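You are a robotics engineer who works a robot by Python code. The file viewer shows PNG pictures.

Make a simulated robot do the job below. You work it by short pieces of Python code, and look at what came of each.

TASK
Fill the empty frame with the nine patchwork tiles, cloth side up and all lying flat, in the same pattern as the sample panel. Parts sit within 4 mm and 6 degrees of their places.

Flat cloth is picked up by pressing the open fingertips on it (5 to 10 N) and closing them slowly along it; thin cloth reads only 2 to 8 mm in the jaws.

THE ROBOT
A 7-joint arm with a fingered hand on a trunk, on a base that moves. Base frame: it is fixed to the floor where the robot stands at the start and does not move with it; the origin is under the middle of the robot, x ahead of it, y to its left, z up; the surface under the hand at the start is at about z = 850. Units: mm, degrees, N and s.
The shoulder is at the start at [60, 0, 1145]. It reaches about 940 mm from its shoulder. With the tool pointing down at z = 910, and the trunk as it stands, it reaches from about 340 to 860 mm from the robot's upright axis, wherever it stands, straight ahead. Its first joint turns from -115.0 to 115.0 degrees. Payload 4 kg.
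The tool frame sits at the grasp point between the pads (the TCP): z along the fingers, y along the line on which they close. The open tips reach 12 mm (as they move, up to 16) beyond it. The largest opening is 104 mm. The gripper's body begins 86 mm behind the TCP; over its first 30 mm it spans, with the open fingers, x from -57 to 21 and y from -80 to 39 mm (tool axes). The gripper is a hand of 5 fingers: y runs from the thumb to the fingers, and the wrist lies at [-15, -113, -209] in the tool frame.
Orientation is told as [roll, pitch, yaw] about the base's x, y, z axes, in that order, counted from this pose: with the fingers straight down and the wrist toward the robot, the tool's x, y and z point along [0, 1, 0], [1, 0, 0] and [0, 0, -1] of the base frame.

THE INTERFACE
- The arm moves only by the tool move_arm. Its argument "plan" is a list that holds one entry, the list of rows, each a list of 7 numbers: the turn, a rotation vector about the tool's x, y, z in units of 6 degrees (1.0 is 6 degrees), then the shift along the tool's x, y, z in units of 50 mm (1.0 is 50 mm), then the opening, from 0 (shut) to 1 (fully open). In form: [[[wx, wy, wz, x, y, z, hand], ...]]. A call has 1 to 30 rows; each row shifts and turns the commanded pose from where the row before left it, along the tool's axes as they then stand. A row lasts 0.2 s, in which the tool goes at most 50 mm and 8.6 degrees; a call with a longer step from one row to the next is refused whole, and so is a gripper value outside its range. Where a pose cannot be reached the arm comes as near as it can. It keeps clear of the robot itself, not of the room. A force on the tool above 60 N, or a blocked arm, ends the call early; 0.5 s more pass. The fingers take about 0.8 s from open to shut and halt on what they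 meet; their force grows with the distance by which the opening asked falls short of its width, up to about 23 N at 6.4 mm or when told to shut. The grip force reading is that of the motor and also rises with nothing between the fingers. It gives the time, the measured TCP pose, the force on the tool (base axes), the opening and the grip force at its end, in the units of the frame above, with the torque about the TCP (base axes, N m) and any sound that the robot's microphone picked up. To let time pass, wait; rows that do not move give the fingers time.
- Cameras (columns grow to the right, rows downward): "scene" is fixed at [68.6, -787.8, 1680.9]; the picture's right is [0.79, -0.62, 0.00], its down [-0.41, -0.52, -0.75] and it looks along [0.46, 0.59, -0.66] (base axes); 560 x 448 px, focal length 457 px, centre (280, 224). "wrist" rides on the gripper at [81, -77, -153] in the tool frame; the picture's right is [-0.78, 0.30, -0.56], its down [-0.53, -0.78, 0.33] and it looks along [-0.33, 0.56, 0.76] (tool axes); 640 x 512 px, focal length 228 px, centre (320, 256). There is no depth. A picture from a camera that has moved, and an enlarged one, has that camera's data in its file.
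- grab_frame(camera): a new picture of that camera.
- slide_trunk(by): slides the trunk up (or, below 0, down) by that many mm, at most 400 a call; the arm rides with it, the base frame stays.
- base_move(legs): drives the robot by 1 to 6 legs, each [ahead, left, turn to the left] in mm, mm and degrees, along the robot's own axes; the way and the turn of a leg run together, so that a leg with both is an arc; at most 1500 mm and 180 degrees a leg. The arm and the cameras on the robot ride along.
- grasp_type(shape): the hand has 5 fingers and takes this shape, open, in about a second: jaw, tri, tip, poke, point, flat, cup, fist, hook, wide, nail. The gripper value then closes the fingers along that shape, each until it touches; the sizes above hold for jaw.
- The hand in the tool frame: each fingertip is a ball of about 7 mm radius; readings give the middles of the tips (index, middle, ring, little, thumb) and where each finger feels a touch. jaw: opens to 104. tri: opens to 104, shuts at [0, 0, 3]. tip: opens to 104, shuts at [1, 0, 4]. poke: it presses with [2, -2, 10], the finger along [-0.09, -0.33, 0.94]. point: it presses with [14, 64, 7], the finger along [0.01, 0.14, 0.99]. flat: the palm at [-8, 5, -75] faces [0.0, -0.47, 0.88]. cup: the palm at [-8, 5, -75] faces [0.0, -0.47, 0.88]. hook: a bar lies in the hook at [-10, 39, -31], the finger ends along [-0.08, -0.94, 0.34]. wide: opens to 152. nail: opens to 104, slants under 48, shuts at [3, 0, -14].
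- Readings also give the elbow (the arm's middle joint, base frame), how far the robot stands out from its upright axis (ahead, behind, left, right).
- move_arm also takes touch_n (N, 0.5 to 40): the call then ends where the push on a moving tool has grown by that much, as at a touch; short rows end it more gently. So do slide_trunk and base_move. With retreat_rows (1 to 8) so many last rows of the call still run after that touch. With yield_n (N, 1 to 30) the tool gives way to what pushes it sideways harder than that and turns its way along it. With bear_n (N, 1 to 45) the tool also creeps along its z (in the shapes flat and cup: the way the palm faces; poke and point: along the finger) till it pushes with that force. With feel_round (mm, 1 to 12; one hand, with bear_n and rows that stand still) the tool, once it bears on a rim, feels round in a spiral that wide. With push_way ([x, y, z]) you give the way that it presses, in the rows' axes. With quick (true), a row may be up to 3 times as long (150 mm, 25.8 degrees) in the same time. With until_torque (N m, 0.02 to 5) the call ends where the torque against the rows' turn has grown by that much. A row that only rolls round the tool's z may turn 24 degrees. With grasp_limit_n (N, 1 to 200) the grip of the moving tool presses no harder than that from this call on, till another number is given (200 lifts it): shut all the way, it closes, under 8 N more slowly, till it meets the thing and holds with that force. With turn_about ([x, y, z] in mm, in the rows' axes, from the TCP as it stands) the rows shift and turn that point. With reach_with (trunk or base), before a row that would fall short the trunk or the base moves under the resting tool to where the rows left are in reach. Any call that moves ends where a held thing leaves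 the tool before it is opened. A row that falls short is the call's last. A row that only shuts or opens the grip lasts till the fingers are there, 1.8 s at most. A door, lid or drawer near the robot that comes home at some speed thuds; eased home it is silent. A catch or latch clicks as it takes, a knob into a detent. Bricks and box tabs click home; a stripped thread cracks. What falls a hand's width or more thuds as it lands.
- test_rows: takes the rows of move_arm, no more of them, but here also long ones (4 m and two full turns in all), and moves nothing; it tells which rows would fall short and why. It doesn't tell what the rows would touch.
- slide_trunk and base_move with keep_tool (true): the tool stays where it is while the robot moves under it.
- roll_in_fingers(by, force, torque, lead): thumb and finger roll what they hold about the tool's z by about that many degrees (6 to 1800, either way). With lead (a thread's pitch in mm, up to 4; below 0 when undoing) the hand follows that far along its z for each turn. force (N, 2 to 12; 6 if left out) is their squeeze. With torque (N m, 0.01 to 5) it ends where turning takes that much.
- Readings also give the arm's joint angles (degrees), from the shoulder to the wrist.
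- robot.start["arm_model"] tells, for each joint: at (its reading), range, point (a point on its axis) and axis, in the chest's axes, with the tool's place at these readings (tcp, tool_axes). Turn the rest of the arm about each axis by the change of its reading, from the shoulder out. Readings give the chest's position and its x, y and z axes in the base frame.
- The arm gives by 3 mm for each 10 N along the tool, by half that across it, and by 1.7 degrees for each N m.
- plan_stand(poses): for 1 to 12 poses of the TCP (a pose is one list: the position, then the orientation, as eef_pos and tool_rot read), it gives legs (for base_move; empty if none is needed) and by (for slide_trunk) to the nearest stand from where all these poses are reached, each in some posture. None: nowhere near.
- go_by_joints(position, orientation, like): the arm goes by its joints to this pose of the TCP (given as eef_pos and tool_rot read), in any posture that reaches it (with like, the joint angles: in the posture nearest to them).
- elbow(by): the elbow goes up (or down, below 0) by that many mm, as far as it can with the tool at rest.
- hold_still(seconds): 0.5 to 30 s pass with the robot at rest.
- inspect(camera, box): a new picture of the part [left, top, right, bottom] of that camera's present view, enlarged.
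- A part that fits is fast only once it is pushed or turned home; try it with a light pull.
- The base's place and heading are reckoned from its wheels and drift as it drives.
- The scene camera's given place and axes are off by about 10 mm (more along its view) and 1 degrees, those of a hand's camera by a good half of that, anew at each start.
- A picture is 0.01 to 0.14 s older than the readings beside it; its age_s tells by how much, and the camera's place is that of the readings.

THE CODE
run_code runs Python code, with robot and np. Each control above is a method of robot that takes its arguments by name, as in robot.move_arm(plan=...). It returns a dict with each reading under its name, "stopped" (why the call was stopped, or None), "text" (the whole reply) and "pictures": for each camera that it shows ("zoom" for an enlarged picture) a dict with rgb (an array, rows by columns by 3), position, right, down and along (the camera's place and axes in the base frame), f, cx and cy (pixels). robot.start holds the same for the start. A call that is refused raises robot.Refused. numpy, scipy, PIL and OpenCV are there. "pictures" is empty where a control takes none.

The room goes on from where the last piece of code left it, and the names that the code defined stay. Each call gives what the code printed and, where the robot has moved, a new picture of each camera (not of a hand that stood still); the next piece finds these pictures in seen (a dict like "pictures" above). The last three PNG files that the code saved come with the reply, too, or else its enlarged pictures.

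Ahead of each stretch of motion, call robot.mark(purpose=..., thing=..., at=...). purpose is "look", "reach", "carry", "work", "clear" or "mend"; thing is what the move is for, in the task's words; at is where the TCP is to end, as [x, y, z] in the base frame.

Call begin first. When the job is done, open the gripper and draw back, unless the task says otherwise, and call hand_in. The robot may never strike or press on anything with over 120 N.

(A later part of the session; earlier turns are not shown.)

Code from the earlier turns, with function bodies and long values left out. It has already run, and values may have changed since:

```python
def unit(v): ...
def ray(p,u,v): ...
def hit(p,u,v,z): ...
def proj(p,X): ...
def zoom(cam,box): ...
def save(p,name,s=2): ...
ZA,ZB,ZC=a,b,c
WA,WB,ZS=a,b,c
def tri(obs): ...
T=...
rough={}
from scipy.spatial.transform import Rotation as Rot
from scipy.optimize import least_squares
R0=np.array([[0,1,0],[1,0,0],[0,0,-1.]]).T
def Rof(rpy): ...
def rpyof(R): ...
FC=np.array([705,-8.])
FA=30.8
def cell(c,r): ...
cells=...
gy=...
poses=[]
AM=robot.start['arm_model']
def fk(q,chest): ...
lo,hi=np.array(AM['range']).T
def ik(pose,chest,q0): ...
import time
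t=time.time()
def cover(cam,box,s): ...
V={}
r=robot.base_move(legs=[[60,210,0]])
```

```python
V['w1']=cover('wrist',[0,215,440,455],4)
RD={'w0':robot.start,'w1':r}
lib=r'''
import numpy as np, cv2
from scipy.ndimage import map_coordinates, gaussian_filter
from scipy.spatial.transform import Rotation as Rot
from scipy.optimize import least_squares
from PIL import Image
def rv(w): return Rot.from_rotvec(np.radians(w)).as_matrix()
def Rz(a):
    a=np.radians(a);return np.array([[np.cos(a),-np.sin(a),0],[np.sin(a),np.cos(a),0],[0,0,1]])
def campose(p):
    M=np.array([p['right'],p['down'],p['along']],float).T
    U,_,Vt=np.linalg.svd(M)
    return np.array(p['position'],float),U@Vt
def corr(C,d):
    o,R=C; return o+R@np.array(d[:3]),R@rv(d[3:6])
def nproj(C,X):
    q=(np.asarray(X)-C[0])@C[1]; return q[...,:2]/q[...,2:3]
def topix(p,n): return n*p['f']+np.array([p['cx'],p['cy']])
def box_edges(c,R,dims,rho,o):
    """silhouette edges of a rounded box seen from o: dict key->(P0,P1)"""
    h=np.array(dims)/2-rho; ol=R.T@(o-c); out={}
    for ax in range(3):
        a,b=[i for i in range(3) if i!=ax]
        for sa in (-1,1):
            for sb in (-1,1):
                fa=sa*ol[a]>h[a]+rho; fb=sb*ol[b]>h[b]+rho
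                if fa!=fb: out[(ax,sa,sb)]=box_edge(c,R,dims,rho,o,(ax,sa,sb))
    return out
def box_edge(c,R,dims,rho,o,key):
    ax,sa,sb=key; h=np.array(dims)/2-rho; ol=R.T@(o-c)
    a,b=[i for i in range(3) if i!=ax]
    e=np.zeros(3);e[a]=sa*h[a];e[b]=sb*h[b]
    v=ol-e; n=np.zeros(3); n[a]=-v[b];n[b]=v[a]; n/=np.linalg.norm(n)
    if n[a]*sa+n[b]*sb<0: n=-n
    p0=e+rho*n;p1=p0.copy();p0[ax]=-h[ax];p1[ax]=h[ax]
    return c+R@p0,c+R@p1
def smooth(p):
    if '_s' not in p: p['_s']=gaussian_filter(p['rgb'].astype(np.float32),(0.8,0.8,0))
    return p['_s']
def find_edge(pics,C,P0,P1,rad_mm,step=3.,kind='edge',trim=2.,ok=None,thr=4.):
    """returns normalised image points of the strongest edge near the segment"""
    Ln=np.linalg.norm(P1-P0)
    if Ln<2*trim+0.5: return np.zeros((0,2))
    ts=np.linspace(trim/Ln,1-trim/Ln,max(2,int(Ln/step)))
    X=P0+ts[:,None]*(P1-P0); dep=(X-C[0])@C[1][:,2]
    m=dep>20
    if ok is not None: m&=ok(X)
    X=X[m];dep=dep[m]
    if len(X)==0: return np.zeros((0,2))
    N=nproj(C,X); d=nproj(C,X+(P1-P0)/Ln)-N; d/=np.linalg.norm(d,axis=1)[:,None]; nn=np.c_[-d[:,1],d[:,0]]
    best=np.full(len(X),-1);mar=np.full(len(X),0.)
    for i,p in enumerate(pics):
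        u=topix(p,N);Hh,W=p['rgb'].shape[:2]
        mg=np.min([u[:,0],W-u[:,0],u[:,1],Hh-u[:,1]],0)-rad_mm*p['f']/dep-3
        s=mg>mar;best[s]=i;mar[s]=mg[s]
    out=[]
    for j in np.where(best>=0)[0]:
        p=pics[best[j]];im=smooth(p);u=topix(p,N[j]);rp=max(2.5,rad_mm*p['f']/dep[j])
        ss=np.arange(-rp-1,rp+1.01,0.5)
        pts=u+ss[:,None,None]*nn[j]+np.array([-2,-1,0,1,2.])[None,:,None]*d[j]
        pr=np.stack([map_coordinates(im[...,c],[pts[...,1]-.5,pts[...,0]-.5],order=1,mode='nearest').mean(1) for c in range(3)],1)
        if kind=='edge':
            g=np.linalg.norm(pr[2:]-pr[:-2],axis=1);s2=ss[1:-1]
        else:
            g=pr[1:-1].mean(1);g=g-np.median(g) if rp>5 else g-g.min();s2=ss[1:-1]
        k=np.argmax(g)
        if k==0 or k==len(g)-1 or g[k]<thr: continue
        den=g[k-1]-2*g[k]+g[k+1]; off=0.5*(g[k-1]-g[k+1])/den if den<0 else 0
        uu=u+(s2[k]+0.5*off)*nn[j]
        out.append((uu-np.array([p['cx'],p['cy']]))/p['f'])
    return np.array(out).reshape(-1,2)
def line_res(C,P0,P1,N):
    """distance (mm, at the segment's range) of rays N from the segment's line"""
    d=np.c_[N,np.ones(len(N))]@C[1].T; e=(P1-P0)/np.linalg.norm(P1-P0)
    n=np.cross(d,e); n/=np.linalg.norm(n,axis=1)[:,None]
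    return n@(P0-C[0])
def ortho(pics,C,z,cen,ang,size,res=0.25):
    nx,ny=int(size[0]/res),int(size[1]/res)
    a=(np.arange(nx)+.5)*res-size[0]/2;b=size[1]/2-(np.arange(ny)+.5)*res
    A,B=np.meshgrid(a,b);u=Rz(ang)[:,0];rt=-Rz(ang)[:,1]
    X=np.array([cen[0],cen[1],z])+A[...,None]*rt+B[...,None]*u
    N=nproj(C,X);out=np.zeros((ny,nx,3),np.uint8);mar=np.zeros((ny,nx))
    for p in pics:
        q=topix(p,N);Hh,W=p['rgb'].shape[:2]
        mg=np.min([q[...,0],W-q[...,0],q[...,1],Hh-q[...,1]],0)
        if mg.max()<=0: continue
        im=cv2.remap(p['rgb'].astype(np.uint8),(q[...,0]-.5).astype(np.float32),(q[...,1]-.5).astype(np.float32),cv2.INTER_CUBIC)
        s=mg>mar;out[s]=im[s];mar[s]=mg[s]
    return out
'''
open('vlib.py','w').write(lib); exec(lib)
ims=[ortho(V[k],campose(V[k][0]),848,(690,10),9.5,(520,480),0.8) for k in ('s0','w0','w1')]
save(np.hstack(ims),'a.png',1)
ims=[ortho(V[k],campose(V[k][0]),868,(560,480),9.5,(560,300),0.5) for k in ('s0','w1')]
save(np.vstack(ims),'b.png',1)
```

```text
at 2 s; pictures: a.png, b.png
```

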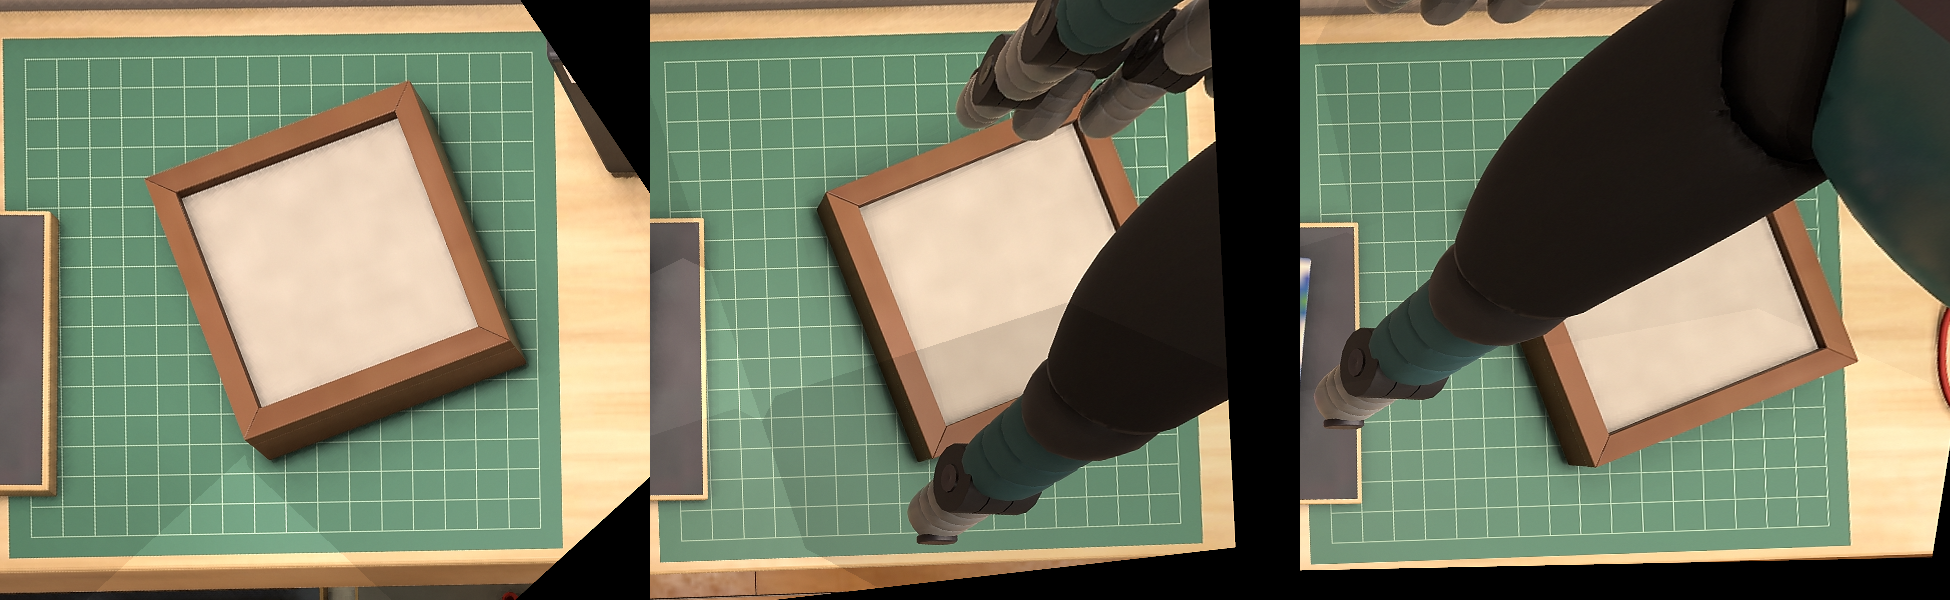

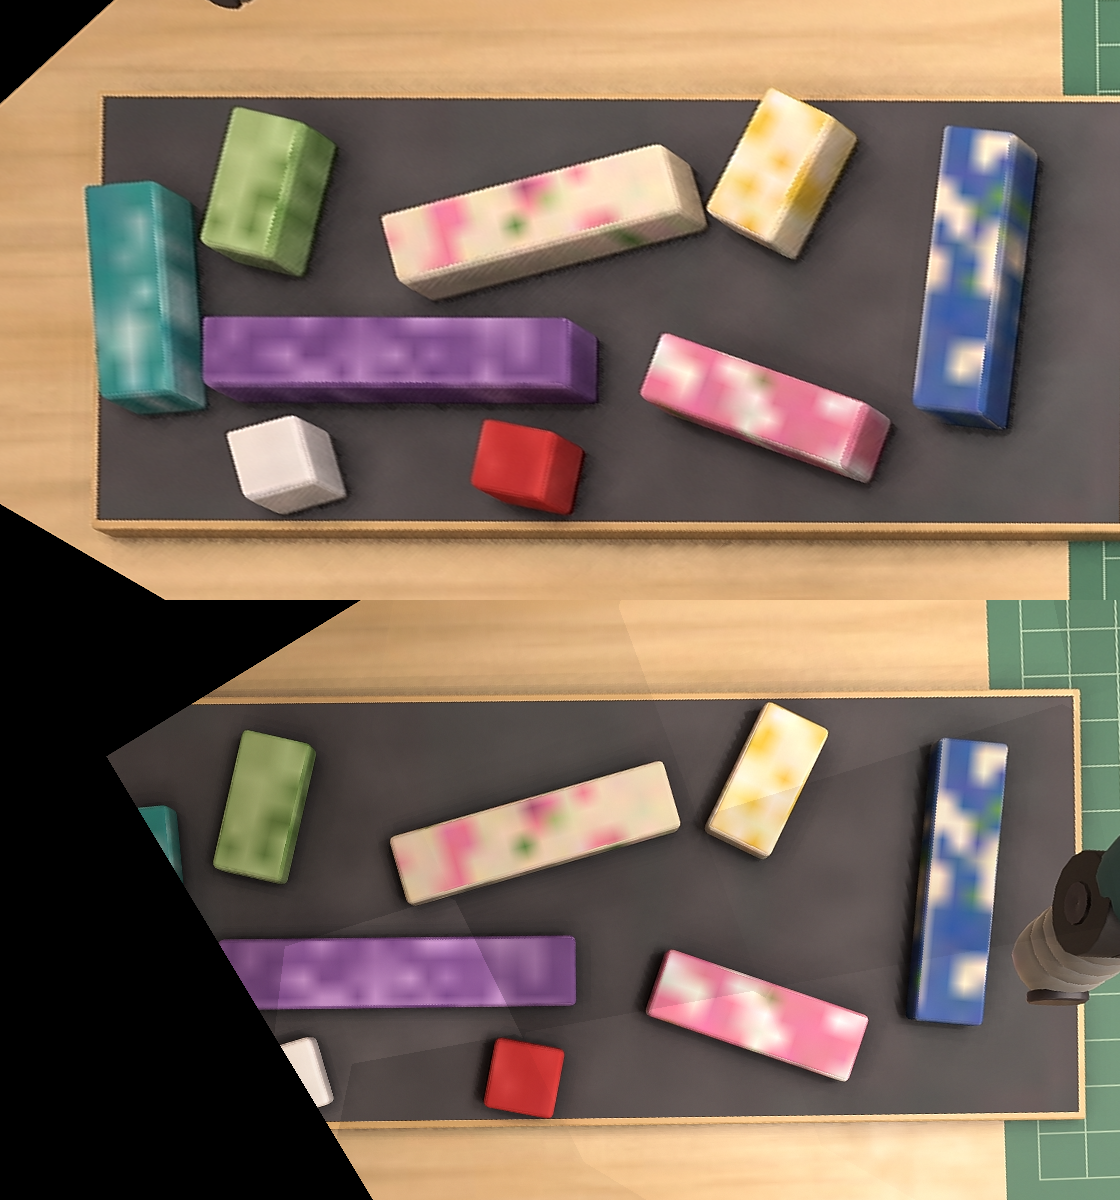

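```python
from scipy.spatial.transform import Slerp
ST={'r':r}
def cur():
    r=ST['r']; return np.array(r['eef_pos'],float),Rof(r['tool_rot'])
def rows_for(poses,p,R):
    rows=[]
    for q,Q,h in poses:
        w=Rot.from_matrix(R.T@Q).as_rotvec(degrees=True)/6; s=R.T@(np.array(q)-p)/50
        rows.append([float(x) for x in [*w,*s,h]]); p,R=np.array(q,float),Q
    return rows
def path(p,R,h,wps,vmax=42.,wmax=7.5,blend=25.,ease=True):
    """wps: list of (pos,R,hand); rounded corners, eased ends"""
    P=[np.array(p,float)]+[np.array(w[0],float) for w in wps];Rs=[R]+[w[1] for w in wps];Hs=[h]+[w[2] for w in wps]
    cost=[max(np.linalg.norm(P[i+1]-P[i])/vmax,np.degrees(Rot.from_matrix(Rs[i].T@Rs[i+1]).magnitude())/wmax,1e-3) for i in range(len(wps))]
    tk=np.r_[0,np.cumsum(cost)];tot=tk[-1]
    sl=Slerp(tk,Rot.from_matrix(np.array(Rs)));P=np.array(P)
    def pos(t): return np.array([np.interp(t,tk,P[:,i]) for i in range(3)])
    n=int(np.ceil(tot+(1.2 if ease else 0)))
    w=np.ones(n)
    if ease and n>=3: w[0]=0.5;w[-1]=0.35
    while w.sum()<tot: w=np.insert(w,1,1.)
    ts=np.cumsum(w)/w.sum()*tot;out=[]
    for t in ts:
        t=min(t,tot);b=min(blend/vmax,t,tot-t)
        q=np.mean([pos(t+x) for x in np.linspace(-b,b,9)],0)
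        out.append((q,sl(t).as_matrix(),float(np.interp(t,tk,Hs))))
    return out
CMD={'p':cur()[0],'R':cur()[1],'h':1.0}
def brief(r):
    np.set_printoptions(precision=2)
    for k in ('stopped','time_s','eef_pos','tool_rot','wrist_force','moment','finger_gap','grip_force','fingertips','joint angles'): print(k,r.get(k),end='; ')
    print([l for l in r['text'].split('\n') if l.split(':')[0] not in ('time_s','eef_pos','tool_rot','wrist_force','moment','finger_gap','grip_force','fingertips','joint angles','shape','elbow','trunk travel left (down, up)','robot x, y, heading','stands out','chest position','chest axes')])
def run(poses,test=False,**kw):
    rows=rows_for(poses,CMD['p'],CMD['R'])
    if test: return robot.test_rows(plan=[rows])['text']
    r=robot.move_arm(plan=[rows],**kw);ST['r']=r
    CMD['p'],CMD['R'],CMD['h']=np.array(poses[-1][0],float),poses[-1][1],poses[-1][2]
    brief(r); return r
def go(wps,test=False,vmax=42.,blend=25.,**kw):
    return run(path(CMD['p'],CMD['R'],CMD['h'],wps,vmax=vmax,blend=blend),test=test,**kw)
tgt=np.array([601,503,935.]);Rt=Rof([0,0,24.5])
print(go([(tgt+[0,0,50],Rt,0.56),(tgt,Rt,0.56)],test=True))
robot.mark(purpose='reach',thing='cream tile',at=tgt.tolist())
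r=robot.grasp_type(shape='tri');ST['r']=r;brief(r)
r=go([(tgt+[0,0,50],Rt,0.56),(tgt,Rt,0.56)])
```

```text
every row is in reach
fingertips at the last pose, as now bent (base frame): [[650.0, 532.0, 933.0], [658.0, 517.0, 932.0], [665.0, 501.0, 936.0], [669.0, 487.0, 955.0], [546.0, 478.0, 934.0]]
stopped None; time_s 3.0; eef_pos [586.7, 384.2, 1153.2]; tool_rot [0.0, 0.2, -0.2]; wrist_force [-0.1, 0.0, 0.0]; moment [0.0, -0.01, 0.02]; finger_gap 102.1; grip_force 0.0; fingertips [[8.2, 58.2, 3.6], [-8.6, 59.1, 4.1], [-25.3, -7.2, -51.5], [-37.0, -9.0, -55.9], [-0.1, -59.1, 2.5]]; joint angles [-8.8, 10.3, 17.7, 101.4, -30.0, 38.2, 44.0]; []
stopped None; time_s 5.9; eef_pos [598.3, 502.0, 936.1]; tool_rot [0.1, -0.3, 24.5]; wrist_force [-0.7, -0.7, 0.8]; moment [0.0, 0.0, 0.03]; finger_gap 57.6; grip_force 0.0; fingertips [[9.2, 35.8, 3.5], [-9.1, 36.6, 4.4], [-25.1, -6.8, -54.5], [-37.1, -8.1, -62.3], [0.5, -37.2, 3.3]]; joint angles [-32.5, 39.4, -1.6, 101.2, -51.1, 3.8, 56.9]; ["joints allow a turn about the tool's z of: [170.0, -190.0]"]
at 6 s; pictures: scene, wrist
```

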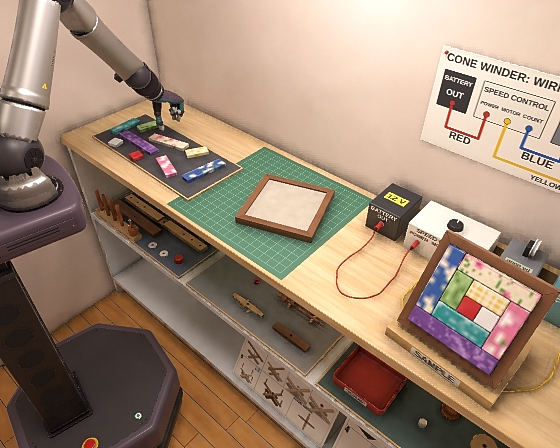

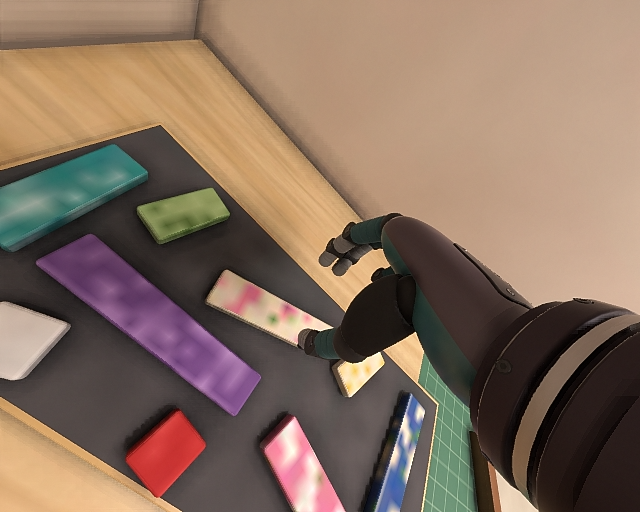

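```python
V['w2']=cover('wrist',[0,115,480,512],3); RD['w2']=r
V['w2f']=[zoom('wrist',[280,215,440,375])]
V['s2']=[zoom('scene',[125,90,205,154])]
save(V['w2f'][0],'a.png');save(V['s2'][0],'b.png')
save(ortho(V['w2'],campose(V['w2'][0]),868,(560,480),9.5,(560,300),0.5),'c.png',1)
for k in ('w0','w1','w2'):
    o,Rc=campose(V[k][0]);p=np.array(RD[k]['eef_pos']);R=Rof(RD[k]['tool_rot'])
    print(k,R.T@(o-p),Rot.from_matrix(R.T@Rc).as_rotvec(degrees=True))
```

```text
w0 [  81.16  -77.03 -153.42] [-38.5   38.76 143.71]
w1 [  81.37  -77.02 -152.97] [-38.67  38.54 143.64]
w2 [  80.67  -74.1  -152.65] [-38.44  38.36 143.69]
at 6 s; pictures: a.png, b.png, c.png
```

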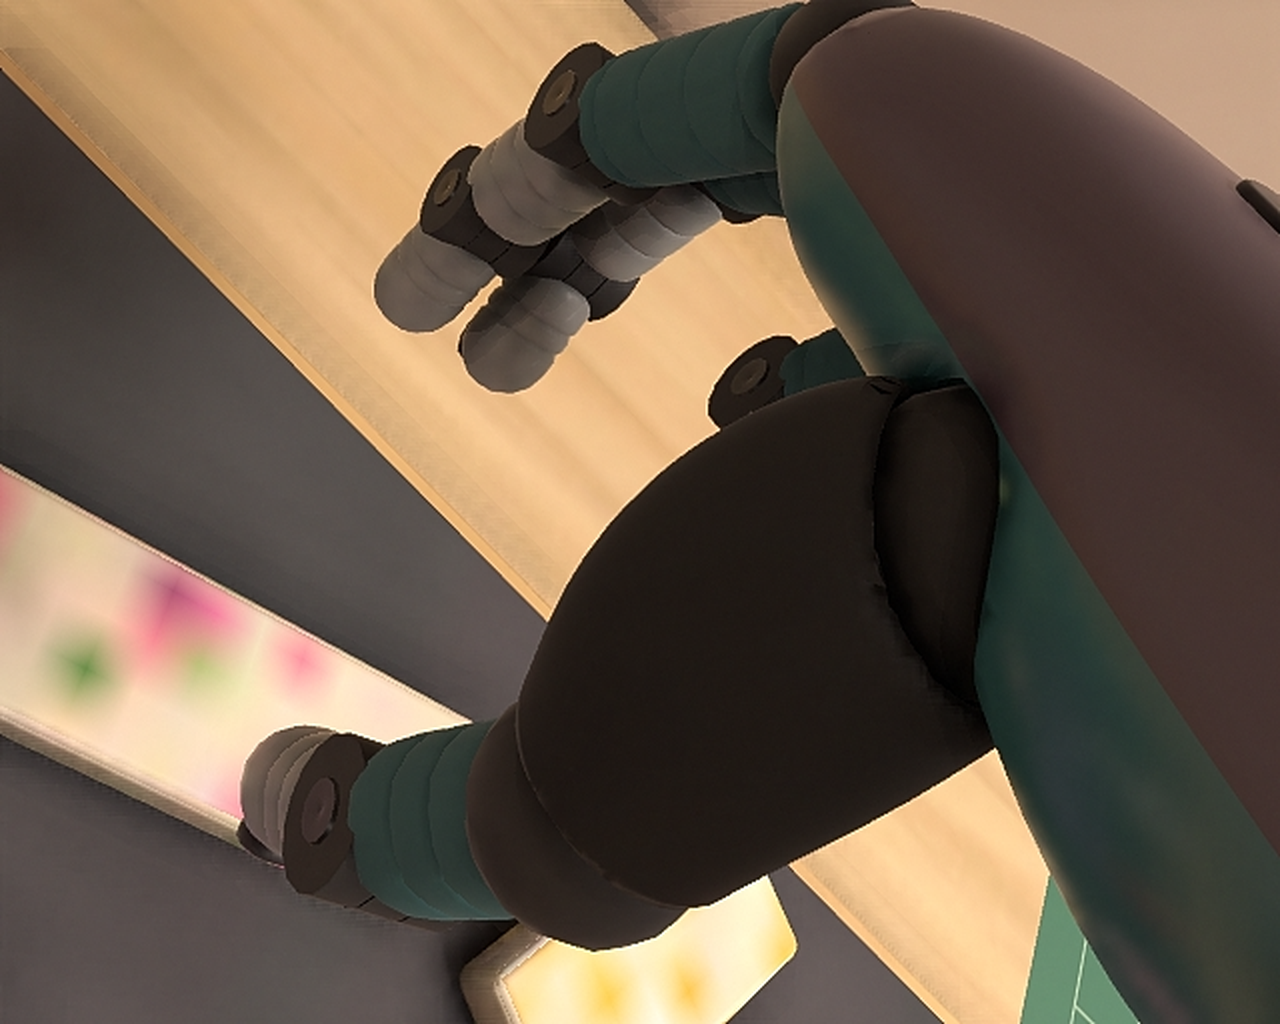

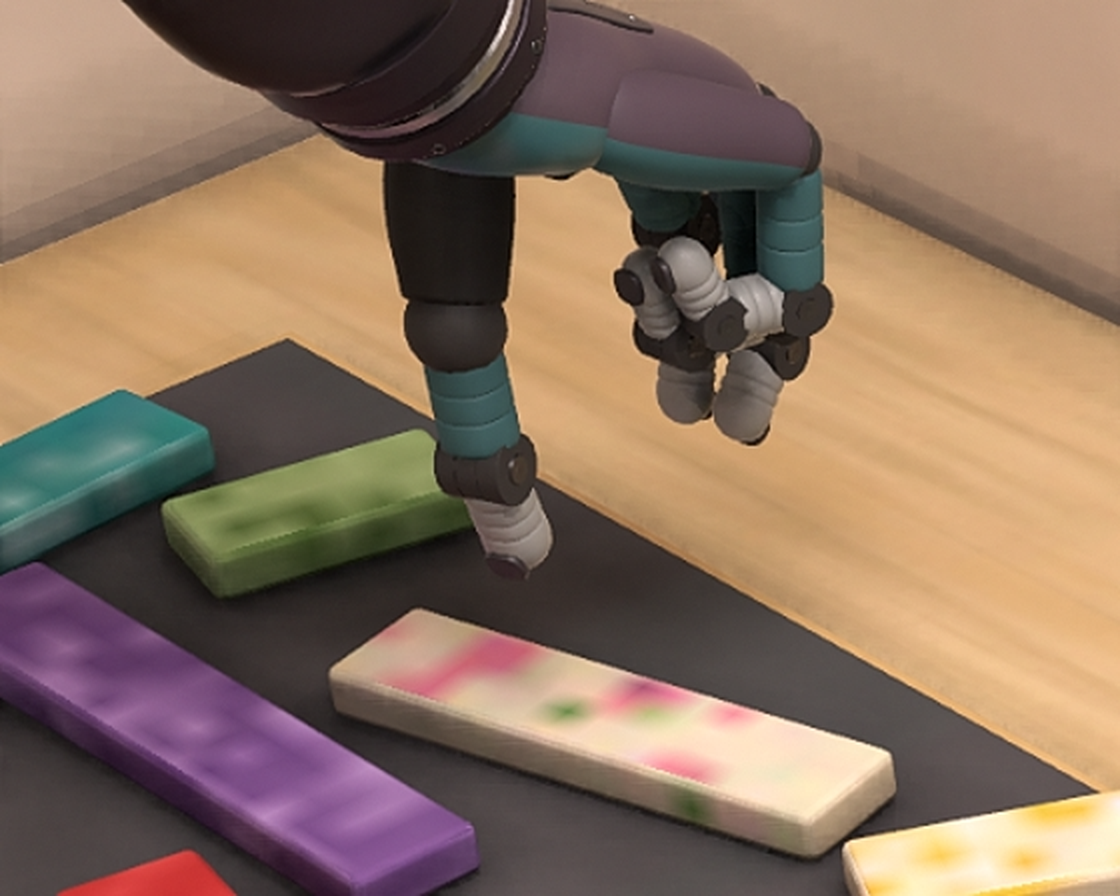

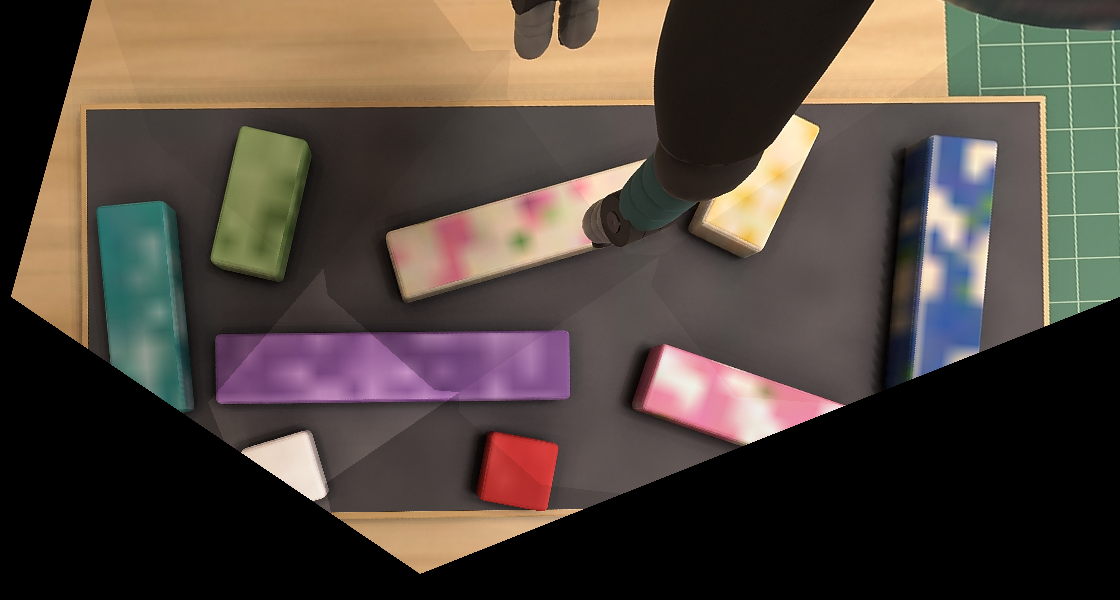

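```python
np.set_printoptions(precision=3)
g=robot.grab_frame(camera='wrist')
print(g.keys());print(g['text'])
for p in (r['pictures']['wrist'],seen['wrist'] if 'wrist' in seen else r['pictures']['wrist'],V['w2'][0],V['w2'][-1],g['pictures']['wrist']): print(p['position'],p['along'],p['right'],p['age_s'])
print(r['text'])
```

```text
dict_keys(['stopped', 'text', 'taken', 'pictures'])
taken
Traceback (most recent call last):
  File "code12", line 5, in <module>
    for p in (r['pictures']['wrist'],seen['wrist'] if 'wrist' in seen else r['pictures']['wrist'],V['w2'][0],V['w2'][-1],g['pictures']['wrist']): print(p['position'],p['along'],p['right'],p['age_s'])
              ~~~~~~~~~~~~~^^^^^^^^^
KeyError: 'wrist'
at 6 s; pictures: none, as the robot has not moved
```

```python
print(r['pictures'].keys(),seen.keys())
for p in (seen['wrist'],V['w2'][0],V['w2'][-1],g['pictures']['wrist']): print(p['position'],p['along']*100,p['right']*100,p['age_s'])
print(r['text'])
h=robot.test_rows(plan=[[[0,0,0,0,0,0,0.56]]]);print(h['text'])
```

```text
dict_keys([]) dict_keys(['scene', 'wrist'])
[ 496.8  544.1 1088.5] [ 64.53  -7.02 -76.07] [ 59.05 -58.59  55.5 ] 0.042
[ 496.8  544.1 1088.5] [ 64.53  -7.02 -76.07] [ 59.05 -58.59  55.5 ] 0.042
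[ 496.8  544.1 1088.5] [ 64.53  -7.02 -76.07] [ 59.05 -58.59  55.5 ] 0.042
[ 496.8  544.1 1088.5] [ 64.53  -7.02 -76.07] [ 59.05 -58.59  55.5 ] 0.042
time_s: 5.9
eef_pos: [598.3, 502.0, 936.1]
tool_rot: [0.1, -0.3, 24.5]
wrist_force: [-0.7, -0.7, 0.8]
moment: [0.0, 0.0, 0.03]
finger_gap: 57.6
grip_force: 0.0
shape: tri
fingertips: [[9.2, 35.8, 3.5], [-9.1, 36.6, 4.4], [-25.1, -6.8, -54.5], [-37.1, -8.1, -62.3], [0.5, -37.2, 3.3]]
joint angles: [-32.5, 39.4, -1.6, 101.2, -51.1, 3.8, 56.9]
elbow: [307.3, 329.4, 1416.3]
joints allow a turn about the tool's z of: [170.0, -190.0]
trunk travel left (down, up): [-725.0, 265.0]
robot x, y, heading: [61.7, 209.0, -0.3]
stands out: [608.0, 276.0, 335.0, 276.0]
chest position: [60.5, 211.7, 1145.1]
chest axes: [[1.0, -0.0038, -0.0014], [0.0038, 1.0, -0.0015], [0.0014, 0.0015, 1.0]]
every row is in reach
fingertips at the last pose, as now bent (base frame): [[629.0, 525.0, 932.0], [636.0, 509.0, 932.0], [604.0, 476.0, 991.0], [608.0, 465.0, 998.0], [566.0, 487.0, 933.0]]
at 6 s; pictures: scene, wrist
```

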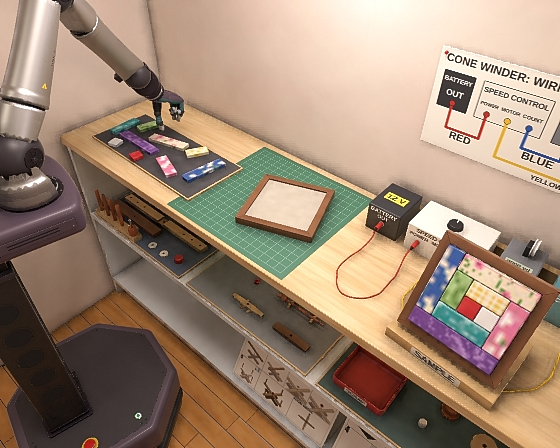

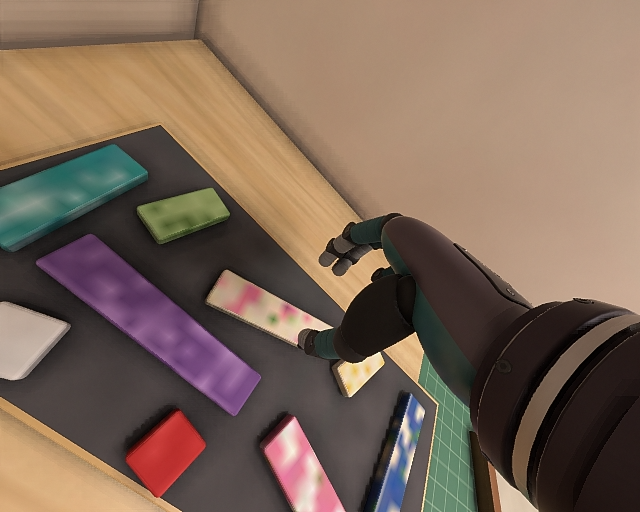

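```python
from matplotlib.path import Path as MPath
```

```text
Traceback (most recent call last):
  File "code14", line 2, in <module>
    from matplotlib.path import Path as MPath
ModuleNotFoundError: No module named 'matplotlib'
at 6 s; pictures: none, as the robot has not moved
```

```python
NL={'purple':5,'blue':4,'cream':4,'pink':3,'teal':3,'green':2,'yellow':2,'white':1,'red':1}
def mkmask(poly,grow=3):
    m=np.zeros((512,640),np.uint8);cv2.fillPoly(m,[np.int32(poly)],1)
    return cv2.dilate(m,np.ones((2*grow+1,2*grow+1),np.uint8))
M_open=mkmask([(288,385),(288,360),(305,340),(335,318),(350,290),(380,272),(325,255),(325,235),(385,210),(410,210),(640,300),(640,512),(470,512),(468,410),(420,335),(360,358),(330,377)])
M_tri=mkmask([(296,355),(296,328),(335,325),(345,295),(368,278),(330,280),(316,262),(335,232),(385,210),(410,210),(640,300),(640,512),(470,512),(468,410),(420,335),(360,367),(330,364)])
MASK={'w0':M_open,'w1':M_open,'w2':M_tri}
P={}
P['mount']=np.zeros(6);P['scam']=np.zeros(6);P['drift']=np.zeros(3)
P['tile']=np.array([36.,1.,13.,1.5]) # pitch,gap,thick,rho
P['ztray']=np.array([855.]);P['zmat']=np.array([849.])
for k in NL: P['t_'+k]=np.array([*rough[k][0][:2],rough[k][1]])
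def o2w(px,py,cen,ang,size,res): 
    return np.array([*cen,0])+(px*res-size[0]/2)*(-Rz(ang)[:,1])+(size[1]/2-py*res)*Rz(ang)[:,0]
gc=np.mean([o2w(x,y,(690,10),9.5,(520,480),.8) for x,y in [(25,59),(532,51),(31,537),(540,527)]],0)
P['grid']=np.array([gc[0],gc[1],10.4,23.85,25.4])
P['frame']=np.array([706,-6,30.4,181.5,218.5,869.,863.])
P['tray']=np.array([566,473,9.8,213,505.])
PRI={'mount':(np.zeros(6),np.array([5,5,5,.6,.6,.6])),'scam':(np.zeros(6),np.array([10,10,20,1,1,1.])),'drift':(np.zeros(3),np.array([4,4,.5]))}
def addview(k,sp=.3,sr=.06):
    P['n_'+k]=np.zeros(6);PRI['n_'+k]=(np.zeros(6),np.array([sp]*3+[sr]*3))
for k in ('w0','w1','w2'): addview(k)
C0={}
def cam(P,k):
    if k not in C0: C0[k]=campose(V[k][0])
    C=C0[k]
    if k[0]=='s': return corr(C,P['scam'])
    o,R=corr(corr(C,P['mount']),P['n_'+k])
    if k=='w0':
        Q=Rz(P['drift'][2]);o=Q@o+np.array([*P['drift'][:2],0]);R=Q@R
    return o,R
def tdims(P,k): p,g,t,rho=P['tile'];return np.array([NL[k]*p-g,p-g,t])
def tbox(P,k,pre='t_'):
    x,y,a=P[pre+k]; z=(P['ztray'][0] if pre=='t_' else P['frame'][6])+P['tile'][2]/2
    return np.array([x,y,z]),Rz(a),tdims(P,k)
def fbox(P):
    f=P['frame'];return np.array([f[0],f[1],(f[5]+P['zmat'][0])/2]),Rz(f[2]),np.array([f[4],f[4],f[5]-P['zmat'][0]])
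def trbox(P):
    f=P['tray'];return np.array([f[0],f[1],P['ztray'][0]-3]),Rz(f[2]),np.array([f[3]+8,f[4]+8,6])
def occl(o,X,box,m=1.):
    c,R,d=box;ol=R.T@(o-c);D=(X-o)@R;h=np.array(d)/2+m
    with np.errstate(all='ignore'):
        t1=(-h-ol)/D;t2=(h-ol)/D
    a=np.minimum(t1,t2).max(1);b=np.maximum(t1,t2).min(1)
    return (a<b)&(a<1)&(b>0)
def rect_side(c,ang,sx,sy,z,i):
    pts=[(1,1),(1,-1),(-1,-1),(-1,1),(1,1)]
    f=lambda s:np.array([c[0],c[1],z])+Rz(ang)@np.array([s[0]*sx/2,s[1]*sy/2,0])
    return f(pts[i]),f(pts[i+1])   # 0 far,1 right,2 near,3 left
def seg(P,key,o):
    t=key[0]
    if t in('t_','f_'): return box_edge(*tbox(P,key[1],t),P['tile'][3],o,key[2])
    if t=='tray': f=P['tray'];return rect_side(f,f[2],f[3],f[4],P['ztray'][0],key[1])
    f=P['frame']
    if t=='fout': return rect_side(f,f[2],f[4],f[4],f[5],key[1])
    if t=='fin': return rect_side(f,f[2],f[3],f[3],f[5],key[1])
    if t=='ffl': return rect_side(f,f[2],f[3],f[3],f[6],key[1])
    if t=='grid':
        g=P['grid'];c=np.array([g[0],g[1],P['zmat'][0]]);R=Rz(g[2])
        if key[1]==0: return c+R@[key[2]*g[3],-8*g[4],0],c+R@[key[2]*g[3],8*g[4],0]
        return c+R@[-8*g[3],key[2]*g[4],0],c+R@[8*g[3],key[2]*g[4],0]
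def okfun(k,C,boxes,m=1.5):
    def ok(X):
        s=np.ones(len(X),bool)
        for b in boxes: s&=~occl(C[0],X,b,m)
        if k in MASK:
            u=nproj(C,X)*228.4+[320,256];i=np.clip(u.astype(int),0,[639,511]);s&=MASK[k][i[:,1],i[:,0]]==0
        return s
    return ok
def measure(P,k,rad,what=('tile','tray','frame','grid'),ontray=None,inframe=(),extra=()):
    C=cam(P,k);o=C[0];obs=[];ontray=list(NL) if ontray is None else list(ontray)
    TB={('t_',n):tbox(P,n) for n in ontray};TB.update({('f_',n):tbox(P,n,'f_') for n in inframe})
    allb=list(TB.values())+list(extra)
    def add(key,boxes,rad=rad,**kw):
        N=find_edge(V[k],C,*seg(P,key,o),rad,ok=okfun(k,C,boxes),**kw)
        if len(N)>=2: obs.append((k,key,N))
    if 'tile' in what:
        for (pre,n),b in TB.items():
            for key in box_edges(*b,P['tile'][3],o):
                if key[0]==2: continue
                add((pre,n,key),[bb for nn,bb in TB.items() if nn!=(pre,n)]+list(extra),step=3.)
    if 'tray' in what:
        for i in range(4): add(('tray',i),allb,rad=min(rad,2.5),step=8.,trim=6)
    if 'frame' in what:
        f=P['frame'];ol=Rz(f[2]).T@(o-[f[0],f[1],0]);sd=[ol[0],-ol[1],-ol[0],ol[1]]
        for i in range(4):
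            add(('fout',i),allb,step=4.)
            if sd[i]>f[3]/2: add(('fin',i),allb,step=4.,trim=8)
            elif (f[3]/2-sd[i])/(o[2]-f[5])>0.45 and rad<1.3:
                add(('fin',i),allb,step=4.,trim=8);add(('ffl',i),allb,step=4.,trim=10)
    if 'grid' in what:
        for ax in (0,1):
            for j in range(-7,8):
                g=P['grid'];key=('grid',ax,j)
                def okg(X,ax=ax):
                    l=(X-[g[0],g[1],0])@Rz(g[2]);t=l[:,1-ax]/g[4-ax]
                    return (np.abs(t-np.round(t))>0.2)&okfun(k,C,allb+[fbox(P),trbox(P)],5)(X)
                N=find_edge(V[k],C,*seg(P,key,o),max(rad,1.5),ok=okg,kind='line',step=17.,thr=15)
                if len(N)>=2: obs.append((k,key,N))
    return obs
def resid(P,obs):
    cs={};out=[]
    for k,key,N in obs:
        if k not in cs: cs[k]=cam(P,k)
        out.append(line_res(cs[k],*seg(P,key,cs[k][0]),N))
    return out
def solve(P,obs,free,fs=1.,nfev=15):
    sizes=[len(P[k]) for k in free];x0=np.concatenate([P[k] for k in free])
    W=np.concatenate([np.full(len(N),(1/0.45 if k[0]=='s' else 1/0.25)) for k,key,N in obs])
    sc=np.concatenate([np.full(len(N),min(1,np.sqrt(4/len(N)))) for k,key,N in obs])
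    def un(x):
        Q=dict(P);i=0
        for k,n in zip(free,sizes): Q[k]=x[i:i+n];i+=n
        return Q
    def f(x):
        Q=un(x);e=np.concatenate(resid(Q,obs))*W
        e=np.sign(e)*fs*np.sqrt(np.log1p((e/fs)**2))*sc
        return np.r_[e,np.concatenate([(Q[k]-PRI[k][0])/PRI[k][1] for k in free if k in PRI]+[[]]),(x-x0)/50]
    s=least_squares(f,x0,x_scale='jac',max_nfev=nfev)
    P.update({k:v.copy() for k,v in un(s.x).items() if k in free})
    cov=np.linalg.pinv(s.jac.T@s.jac);sd=np.sqrt(np.diag(cov));SD={};i=0
    for k,n in zip(free,sizes): SD[k]=sd[i:i+n];i+=n
    return SD
def report(P,obs):
    rs=resid(P,obs);d={}
    for (k,key,N),e in zip(obs,rs): d.setdefault((k,key[0]),[]).extend(e)
    print({k:(len(v),round(float(np.median(np.abs(v))),2)) for k,v in d.items()})
t=time.time()
views=['s0','w0','w1','w2']
PRI['tile']=(np.array([36,1,13,1.5]),np.array([2,2,3,.7]))
for rad,fs,what in [(7,10,('grid',)),(5,6,('grid','tile')),(3,3,('grid','tile','frame'))]:
    obs=sum([measure(P,k,rad,what) for k in views],[])
    SD=solve(P,obs,list(P),fs,8);report(P,obs);print(time.time()-t)
for k in P: print(k,P[k])
```

```text
{('s0', 'grid'): (187, 0.07), ('w0', 'grid'): (119, 0.1), ('w1', 'grid'): (106, 0.06), ('w2', 'grid'): (21, 0.23)}
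12.79990553855896
{('s0', 't_'): (384, 1.44), ('s0', 'grid'): (173, 0.13), ('w0', 't_'): (160, 0.6), ('w0', 'grid'): (131, 0.09), ('w1', 't_'): (210, 0.78), ('w1', 'grid'): (88, 0.08), ('w2', 't_'): (139, 1.29), ('w2', 'grid'): (27, 0.23)}
38.943044900894165
{('s0', 't_'): (350, 0.5), ('s0', 'fout'): (134, 1.64), ('s0', 'fin'): (51, 0.39), ('s0', 'grid'): (163, 0.11), ('w0', 't_'): (168, 0.6), ('w0', 'fout'): (60, 1.64), ('w0', 'grid'): (124, 0.1), ('w1', 't_'): (187, 0.47), ('w1', 'fout'): (65, 0.23), ('w1', 'fin'): (25, 0.13), ('w1', 'grid'): (78, 0.08), ('w2', 't_'): (127, 0.33), ('w2', 'grid'): (18, 0.21)}
65.802969455719
mount [  7.855 -29.219  21.811  -0.389   0.982   0.232]
scam [  6.351 -20.237  43.102   0.151   0.48   -0.285]
drift [-2.881  8.168 -0.186]
tile [36.959  4.596 12.213  0.849]
ztray [864.961]
zmat [855.748]
t_purple [519.502 557.56  -81.27 ]
t_blue [603.738 282.036   3.158]
t_cream [597.159 496.964 -65.82 ]
t_pink [525.93  381.693 -98.567]
t_teal [525.095 686.195  14.096]
t_green [590.336 633.329  -3.464]
t_yellow [643.317 393.955 -17.609]
t_white [457.127 608.093  20.152]
t_red [475.927 487.299  -5.757]
grid [718.335  52.763  10.636  23.497  24.759]
frame [707.364  -6.689  31.041 183.322 220.137 868.551 863.   ]
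tray [566.  473.    9.8 213.  505. ]
n_w0 [ 0.059 -0.069 -0.156 -0.098  0.051 -0.068]
n_w1 [-0.082  0.35   0.735  0.085 -0.178  0.101]
n_w2 [ 0.049 -0.387 -0.501  0.009  0.137 -0.031]
at 6 s; pictures: none, as the robot has not moved
```

```python
def on(k,px,py,z,cen,size,res):
    X=o2w(px,py,cen,9.5,size,res);X[2]=z;return nproj(campose(V[k][0]),X)
A_=lambda k,x,y:(k,on(k,x,y,868,(560,480),(560,300),.5))
B_=lambda k,x,y:(k,on(k,x,y,848,(690,10),(520,480),.8))
def pn(k,p,u,v): return (k,np.array([(u/2-p['cx'])/p['f'],(v/2-p['cy'])/p['f']]))
PT={'trTL':[A_('s0',104,97),A_('w2',88,110)],'trTR':[A_('w1',1074,95),A_('w2',1040,103),B_('s0',45,215),B_('w0',49,222)],
'red1':[A_('s0',484,420),A_('w1',496,438),A_('w2',492,432)],'grTL':[A_('s0',233,107),A_('w1',245,130),A_('w2',241,126)],
'grBL':[A_('s0',201,244),A_('w1',213,268),A_('w2',210,266)],'puTL':[A_('s0',204,318),A_('w2',216,336)],'puTR':[A_('s0',568,319),A_('w1',575,336),A_('w2',569,331)],
'blTL':[A_('s0',946,126),A_('w1',942,138),A_('w2',932,135),pn('w0',WA,1028,484)],'blTR':[A_('s0',1012,131),A_('w1',1008,143),A_('w2',997,141),pn('w0',WA,1106,524)],
'crTL':[A_('s0',382,216),A_('w1',390,238),A_('w2',386,234)],
'gTL':[B_('s0',25,59),B_('w0',15,61),B_('w1',16,64)],'gBL':[B_('s0',31,537),B_('w0',19,540),B_('w1',30,543)],'gBR':[B_('s0',540,527),B_('w0',532,526),B_('w1',528,526)],
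'fA':[B_('s0',146,178),B_('w0',177,193)],'fC':[B_('s0',510,338),B_('w1',558,361)],'fD':[B_('s0',244,437),B_('w0',282,459),B_('w1',296,467)]}
names=list(PT);ck=['mount','scam','drift']
for k in ck+['n_w0','n_w1','n_w2']: P[k]=P[k]*0
def tri2(P,ob):
    A=np.zeros((3,3));b=np.zeros(3);L=[]
    for k,n in ob:
        o,R=cam(P,k);d=unit(R@np.r_[n,1]);M=np.eye(3)-np.outer(d,d);A+=M;b+=M@o;L.append((M,o))
    X=np.linalg.solve(A,b);return X,np.concatenate([M@(X-o) for M,o in L])
def f(x):
    Q=dict(P);Q['mount'],Q['scam'],Q['drift']=x[:6],x[6:12],x[12:]
    o={n:tri2(Q,PT[n]) for n in names}
    lev=[o['gTL'][0][2]-o['gBL'][0][2],o['gBR'][0][2]-o['gBL'][0][2],o['grTL'][0][2]-o['blTL'][0][2],o['red1'][0][2]-o['blTL'][0][2]]
    return np.r_[np.concatenate([v[1] for v in o.values()])/0.7,np.concatenate([Q[k]/PRI[k][1] for k in ck]),np.array(lev)/1.]
s=least_squares(f,np.zeros(15));P['mount'],P['scam'],P['drift']=s.x[:6],s.x[6:12],s.x[12:]
print(s.x)
XP={}
for n in names:
    X,e=tri2(P,PT[n]);XP[n]=X;print(n,X,np.abs(e).max().round(1))
```

```text
[ -7.489   4.128  -6.184   0.26    0.426  -0.178  -9.213  -2.976 -12.536  -0.275   0.142  -0.787  -0.44   -7.154   0.22 ]
trTL [615.268 744.345 849.928] 0.1
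trTR [706.143 237.238 851.471] 0.3
red1 [480.211 503.315 865.434] 0.9
grTL [611.885 653.648 865.193] 0.3
grBL [540.658 657.563 864.6  ] 0.9
puTL [505.067 648.505 865.092] 0.2
puTR [537.552 472.91  864.791] 0.3
blTL [667.522 306.024 864.454] 1.2
blTR [670.421 273.195 864.918] 0.4
crTL [571.002 572.607 864.592] 0.6
gTL [834.993 286.046 843.133] 0.5
gBL [453.623 213.659 843.612] 3.2
gBR [ 534.789 -188.687  844.758] 1.1
fA [736.045 144.939 868.145] 0.1
fC [ 663.025 -156.08   868.283] 0.5
fD [547.873  32.375 869.725] 0.6
at 6 s; pictures: none, as the robot has not moved
```

```python
def hitc(C,p,u,v,z):
    d=C[1]@np.array([(u-p['cx'])/p['f'],(v-p['cy'])/p['f'],1]);return C[0]+d*(z-C[0][2])/d[2]
Cs=cam(P,'s0')
for k,c in T.items():
    X=np.array([hitc(Cs,p,u/2,v/2,864.5) for p,u,v in c]);L=(X[1]-X[0]+X[2]-X[3])/2
    P['t_'+k]=np.array([*X.mean(0)[:2],np.degrees(np.arctan2(L[1],L[0]))])
X=np.array([hitc(Cs,ZC,u/2,v/2,868.3) for u,v in [(405,133),(972,268),(779,651),(163,486)]]);L=X[0]-X[3]+X[1]-X[2]
P['frame']=np.array([*X.mean(0)[:2],np.degrees(np.arctan2(L[1],L[0])),181,218,868.3,862.3])
g=(XP['gTL']+XP['gBR'])/2;L=XP['gTL']-XP['gBL']
P['grid']=np.array([g[0],g[1],10.9,np.linalg.norm(L)/16,np.linalg.norm(XP['gBR']-XP['gBL'])/16]);P['zmat']=np.array([844.]);P['ztray']=np.array([851.5])
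P['tile']=np.array([36,1.,13.5,1.5])
L=XP['trTL']-XP['trTR'];a=np.degrees(np.arctan2(L[1],L[0]))-90;c=(XP['trTL']+XP['trTR'])/2-Rz(a)[:,0]*107
P['tray']=np.array([c[0],c[1],a,214,np.linalg.norm(L)])
def draw(P,k,pic,obs=None,ontray=None,inframe=(),s=2,extra=()):
    C=cam(P,k);im=cv2.resize(pic['rgb'].astype(np.uint8),None,fx=s,fy=s,interpolation=cv2.INTER_CUBIC)
    keys=[(t,i) for t in ('tray','fout','fin') for i in range(4)]
    for pre,ns in (('t_',NL if ontray is None else ontray),('f_',inframe)):
        for n in ns: keys+=[(pre,n,e) for e in box_edges(*tbox(P,n,pre),P['tile'][3],C[0])]
    for a,b in [seg(P,key,C[0]) for key in keys]+list(extra):
        X=a+np.linspace(0,1,max(3,int(np.linalg.norm(b-a)/2)))[:,None]*(b-a);X=X[(X-C[0])@C[1][:,2]>20]
        for u in topix(pic,nproj(C,X))*s:
            if np.abs(u).max()<5000: cv2.circle(im,(int(u[0]),int(u[1])),1,(0,255,255),-1)
    for kk,key,N in (obs or []):
        if kk==k:
            for u in topix(pic,N)*s:
                if np.abs(u).max()<5000: cv2.circle(im,(int(u[0]),int(u[1])),1,(255,0,0),-1)
    return im
t=time.time()
for rad,fs,what in [(3,4,('grid','tile','frame')),(2,2,('grid','tile','frame','tray')),(1.2,1,('grid','tile','frame','tray'))]:
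    obs=sum([measure(P,k,rad,what) for k in views],[])
    SD=solve(P,obs,list(P),fs,8);report(P,obs);print(time.time()-t)
for k in P: print(k,P[k],SD[k])
save(draw(P,'s0',ZA,obs),'a.png',1);save(draw(P,'s0',ZC,obs),'b.png',1);save(draw(P,'w2',V['w2'][3],obs),'c.png',1)
```

```text
{('s0', 't_'): (710, 0.15), ('s0', 'fout'): (212, 0.14), ('s0', 'fin'): (90, 0.03), ('s0', 'grid'): (177, 0.05), ('w0', 't_'): (358, 0.33), ('w0', 'fout'): (79, 0.05), ('w0', 'fin'): (45, 0.04), ('w0', 'grid'): (108, 0.08), ('w1', 't_'): (602, 0.2), ('w1', 'fout'): (100, 0.08), ('w1', 'fin'): (19, 0.04), ('w1', 'grid'): (102, 0.05), ('w2', 't_'): (571, 0.16), ('w2', 'grid'): (22, 0.1)}
33.3488712310791
{('s0', 't_'): (675, 0.12), ('s0', 'tray'): (43, 0.85), ('s0', 'fout'): (213, 0.15), ('s0', 'fin'): (90, 0.03), ('s0', 'grid'): (179, 0.05), ('w0', 't_'): (381, 0.09), ('w0', 'tray'): (44, 0.62), ('w0', 'fout'): (79, 0.05), ('w0', 'fin'): (45, 0.04), ('w0', 'grid'): (131, 0.07), ('w1', 't_'): (609, 0.08), ('w1', 'tray'): (46, 0.16), ('w1', 'fout'): (103, 0.04), ('w1', 'fin'): (19, 0.02), ('w1', 'grid'): (101, 0.05), ('w2', 't_'): (587, 0.09), ('w2', 'tray'): (60, 0.19), ('w2', 'grid'): (22, 0.15)}
70.38618636131287
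{('s0', 't_'): (710, 0.08), ('s0', 'tray'): (42, 0.5), ('s0', 'fout'): (211, 0.1), ('s0', 'fin'): (180, 0.03), ('s0', 'ffl'): (45, 0.19), ('s0', 'grid'): (179, 0.05), ('w0', 't_'): (349, 0.05), ('w0', 'tray'): (64, 0.18), ('w0', 'fout'): (78, 0.04), ('w0', 'fin'): (52, 0.02), ('w0', 'grid'): (131, 0.07), ('w1', 't_'): (577, 0.05), ('w1', 'tray'): (68, 0.22), ('w1', 'fout'): (102, 0.03), ('w1', 'fin'): (41, 0.02), ('w1', 'ffl'): (19, 0.06), ('w1', 'grid'): (102, 0.04), ('w2', 't_'): (575, 0.04), ('w2', 'tray'): (75, 0.21), ('w2', 'grid'): (25, 0.1)}
107.29324793815613
mount [-7.497  1.651 -7.096  0.134  0.309 -0.246] [2.914 1.875 3.474 0.183 0.113 0.244]
scam [-7.757  2.205 -0.193  0.126 -0.008 -1.021] [6.463 4.057 4.67  0.03  0.238 0.211]
drift [-1.741 -1.357 -0.133] [1.311 0.943 0.074]
tile [35.993  0.647 11.927  1.846] [0.074 0.083 0.313 0.295]
ztray [855.477] [4.565]
zmat [846.119] [4.568]
t_purple [504.707 559.523 -79.671] [1.247 1.535 0.324]
t_blue [597.432 287.425   4.256] [1.501 1.965 0.336]
t_cream [586.004 503.007 -64.364] [1.194 1.859 0.33 ]
t_pink [513.9   377.037 -99.127] [1.208 1.594 0.334]
t_teal [512.119 689.888  15.152] [1.703 1.599 0.364]
t_green [575.832 640.437  -3.061] [1.54  1.827 0.368]
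t_yellow [632.122 391.945 -16.111] [1.253 2.082 0.36 ]
t_white [442.415 605.135  26.365] [1.355 1.349 0.533]
t_red [462.973 487.832  -1.148] [1.106 1.399 0.457]
grid [683.784  51.925  11.554  24.131  25.316] [2.557 2.481 0.318 0.045 0.047]
frame [698.218  -1.203  31.423 181.729 219.62  870.628 862.35 ] [2.823 2.587 0.322 0.376 0.432 4.564 4.569]
tray [556.479 471.865  10.32  214.257 513.534] [22.022  4.367  0.32  44.724  0.996]
n_w0 [ 0.085 -0.037 -0.114 -0.004 -0.016  0.006] [0.282 0.293 0.267 0.05  0.043 0.053]
n_w1 [-0.144 -0.05   0.126  0.01   0.014  0.013] [0.28  0.29  0.265 0.043 0.039 0.041]
n_w2 [ 0.031  0.092 -0.038 -0.005  0.005 -0.022] [0.297 0.295 0.297 0.047 0.043 0.042]
at 6 s; pictures: a.png, b.png, c.png
```

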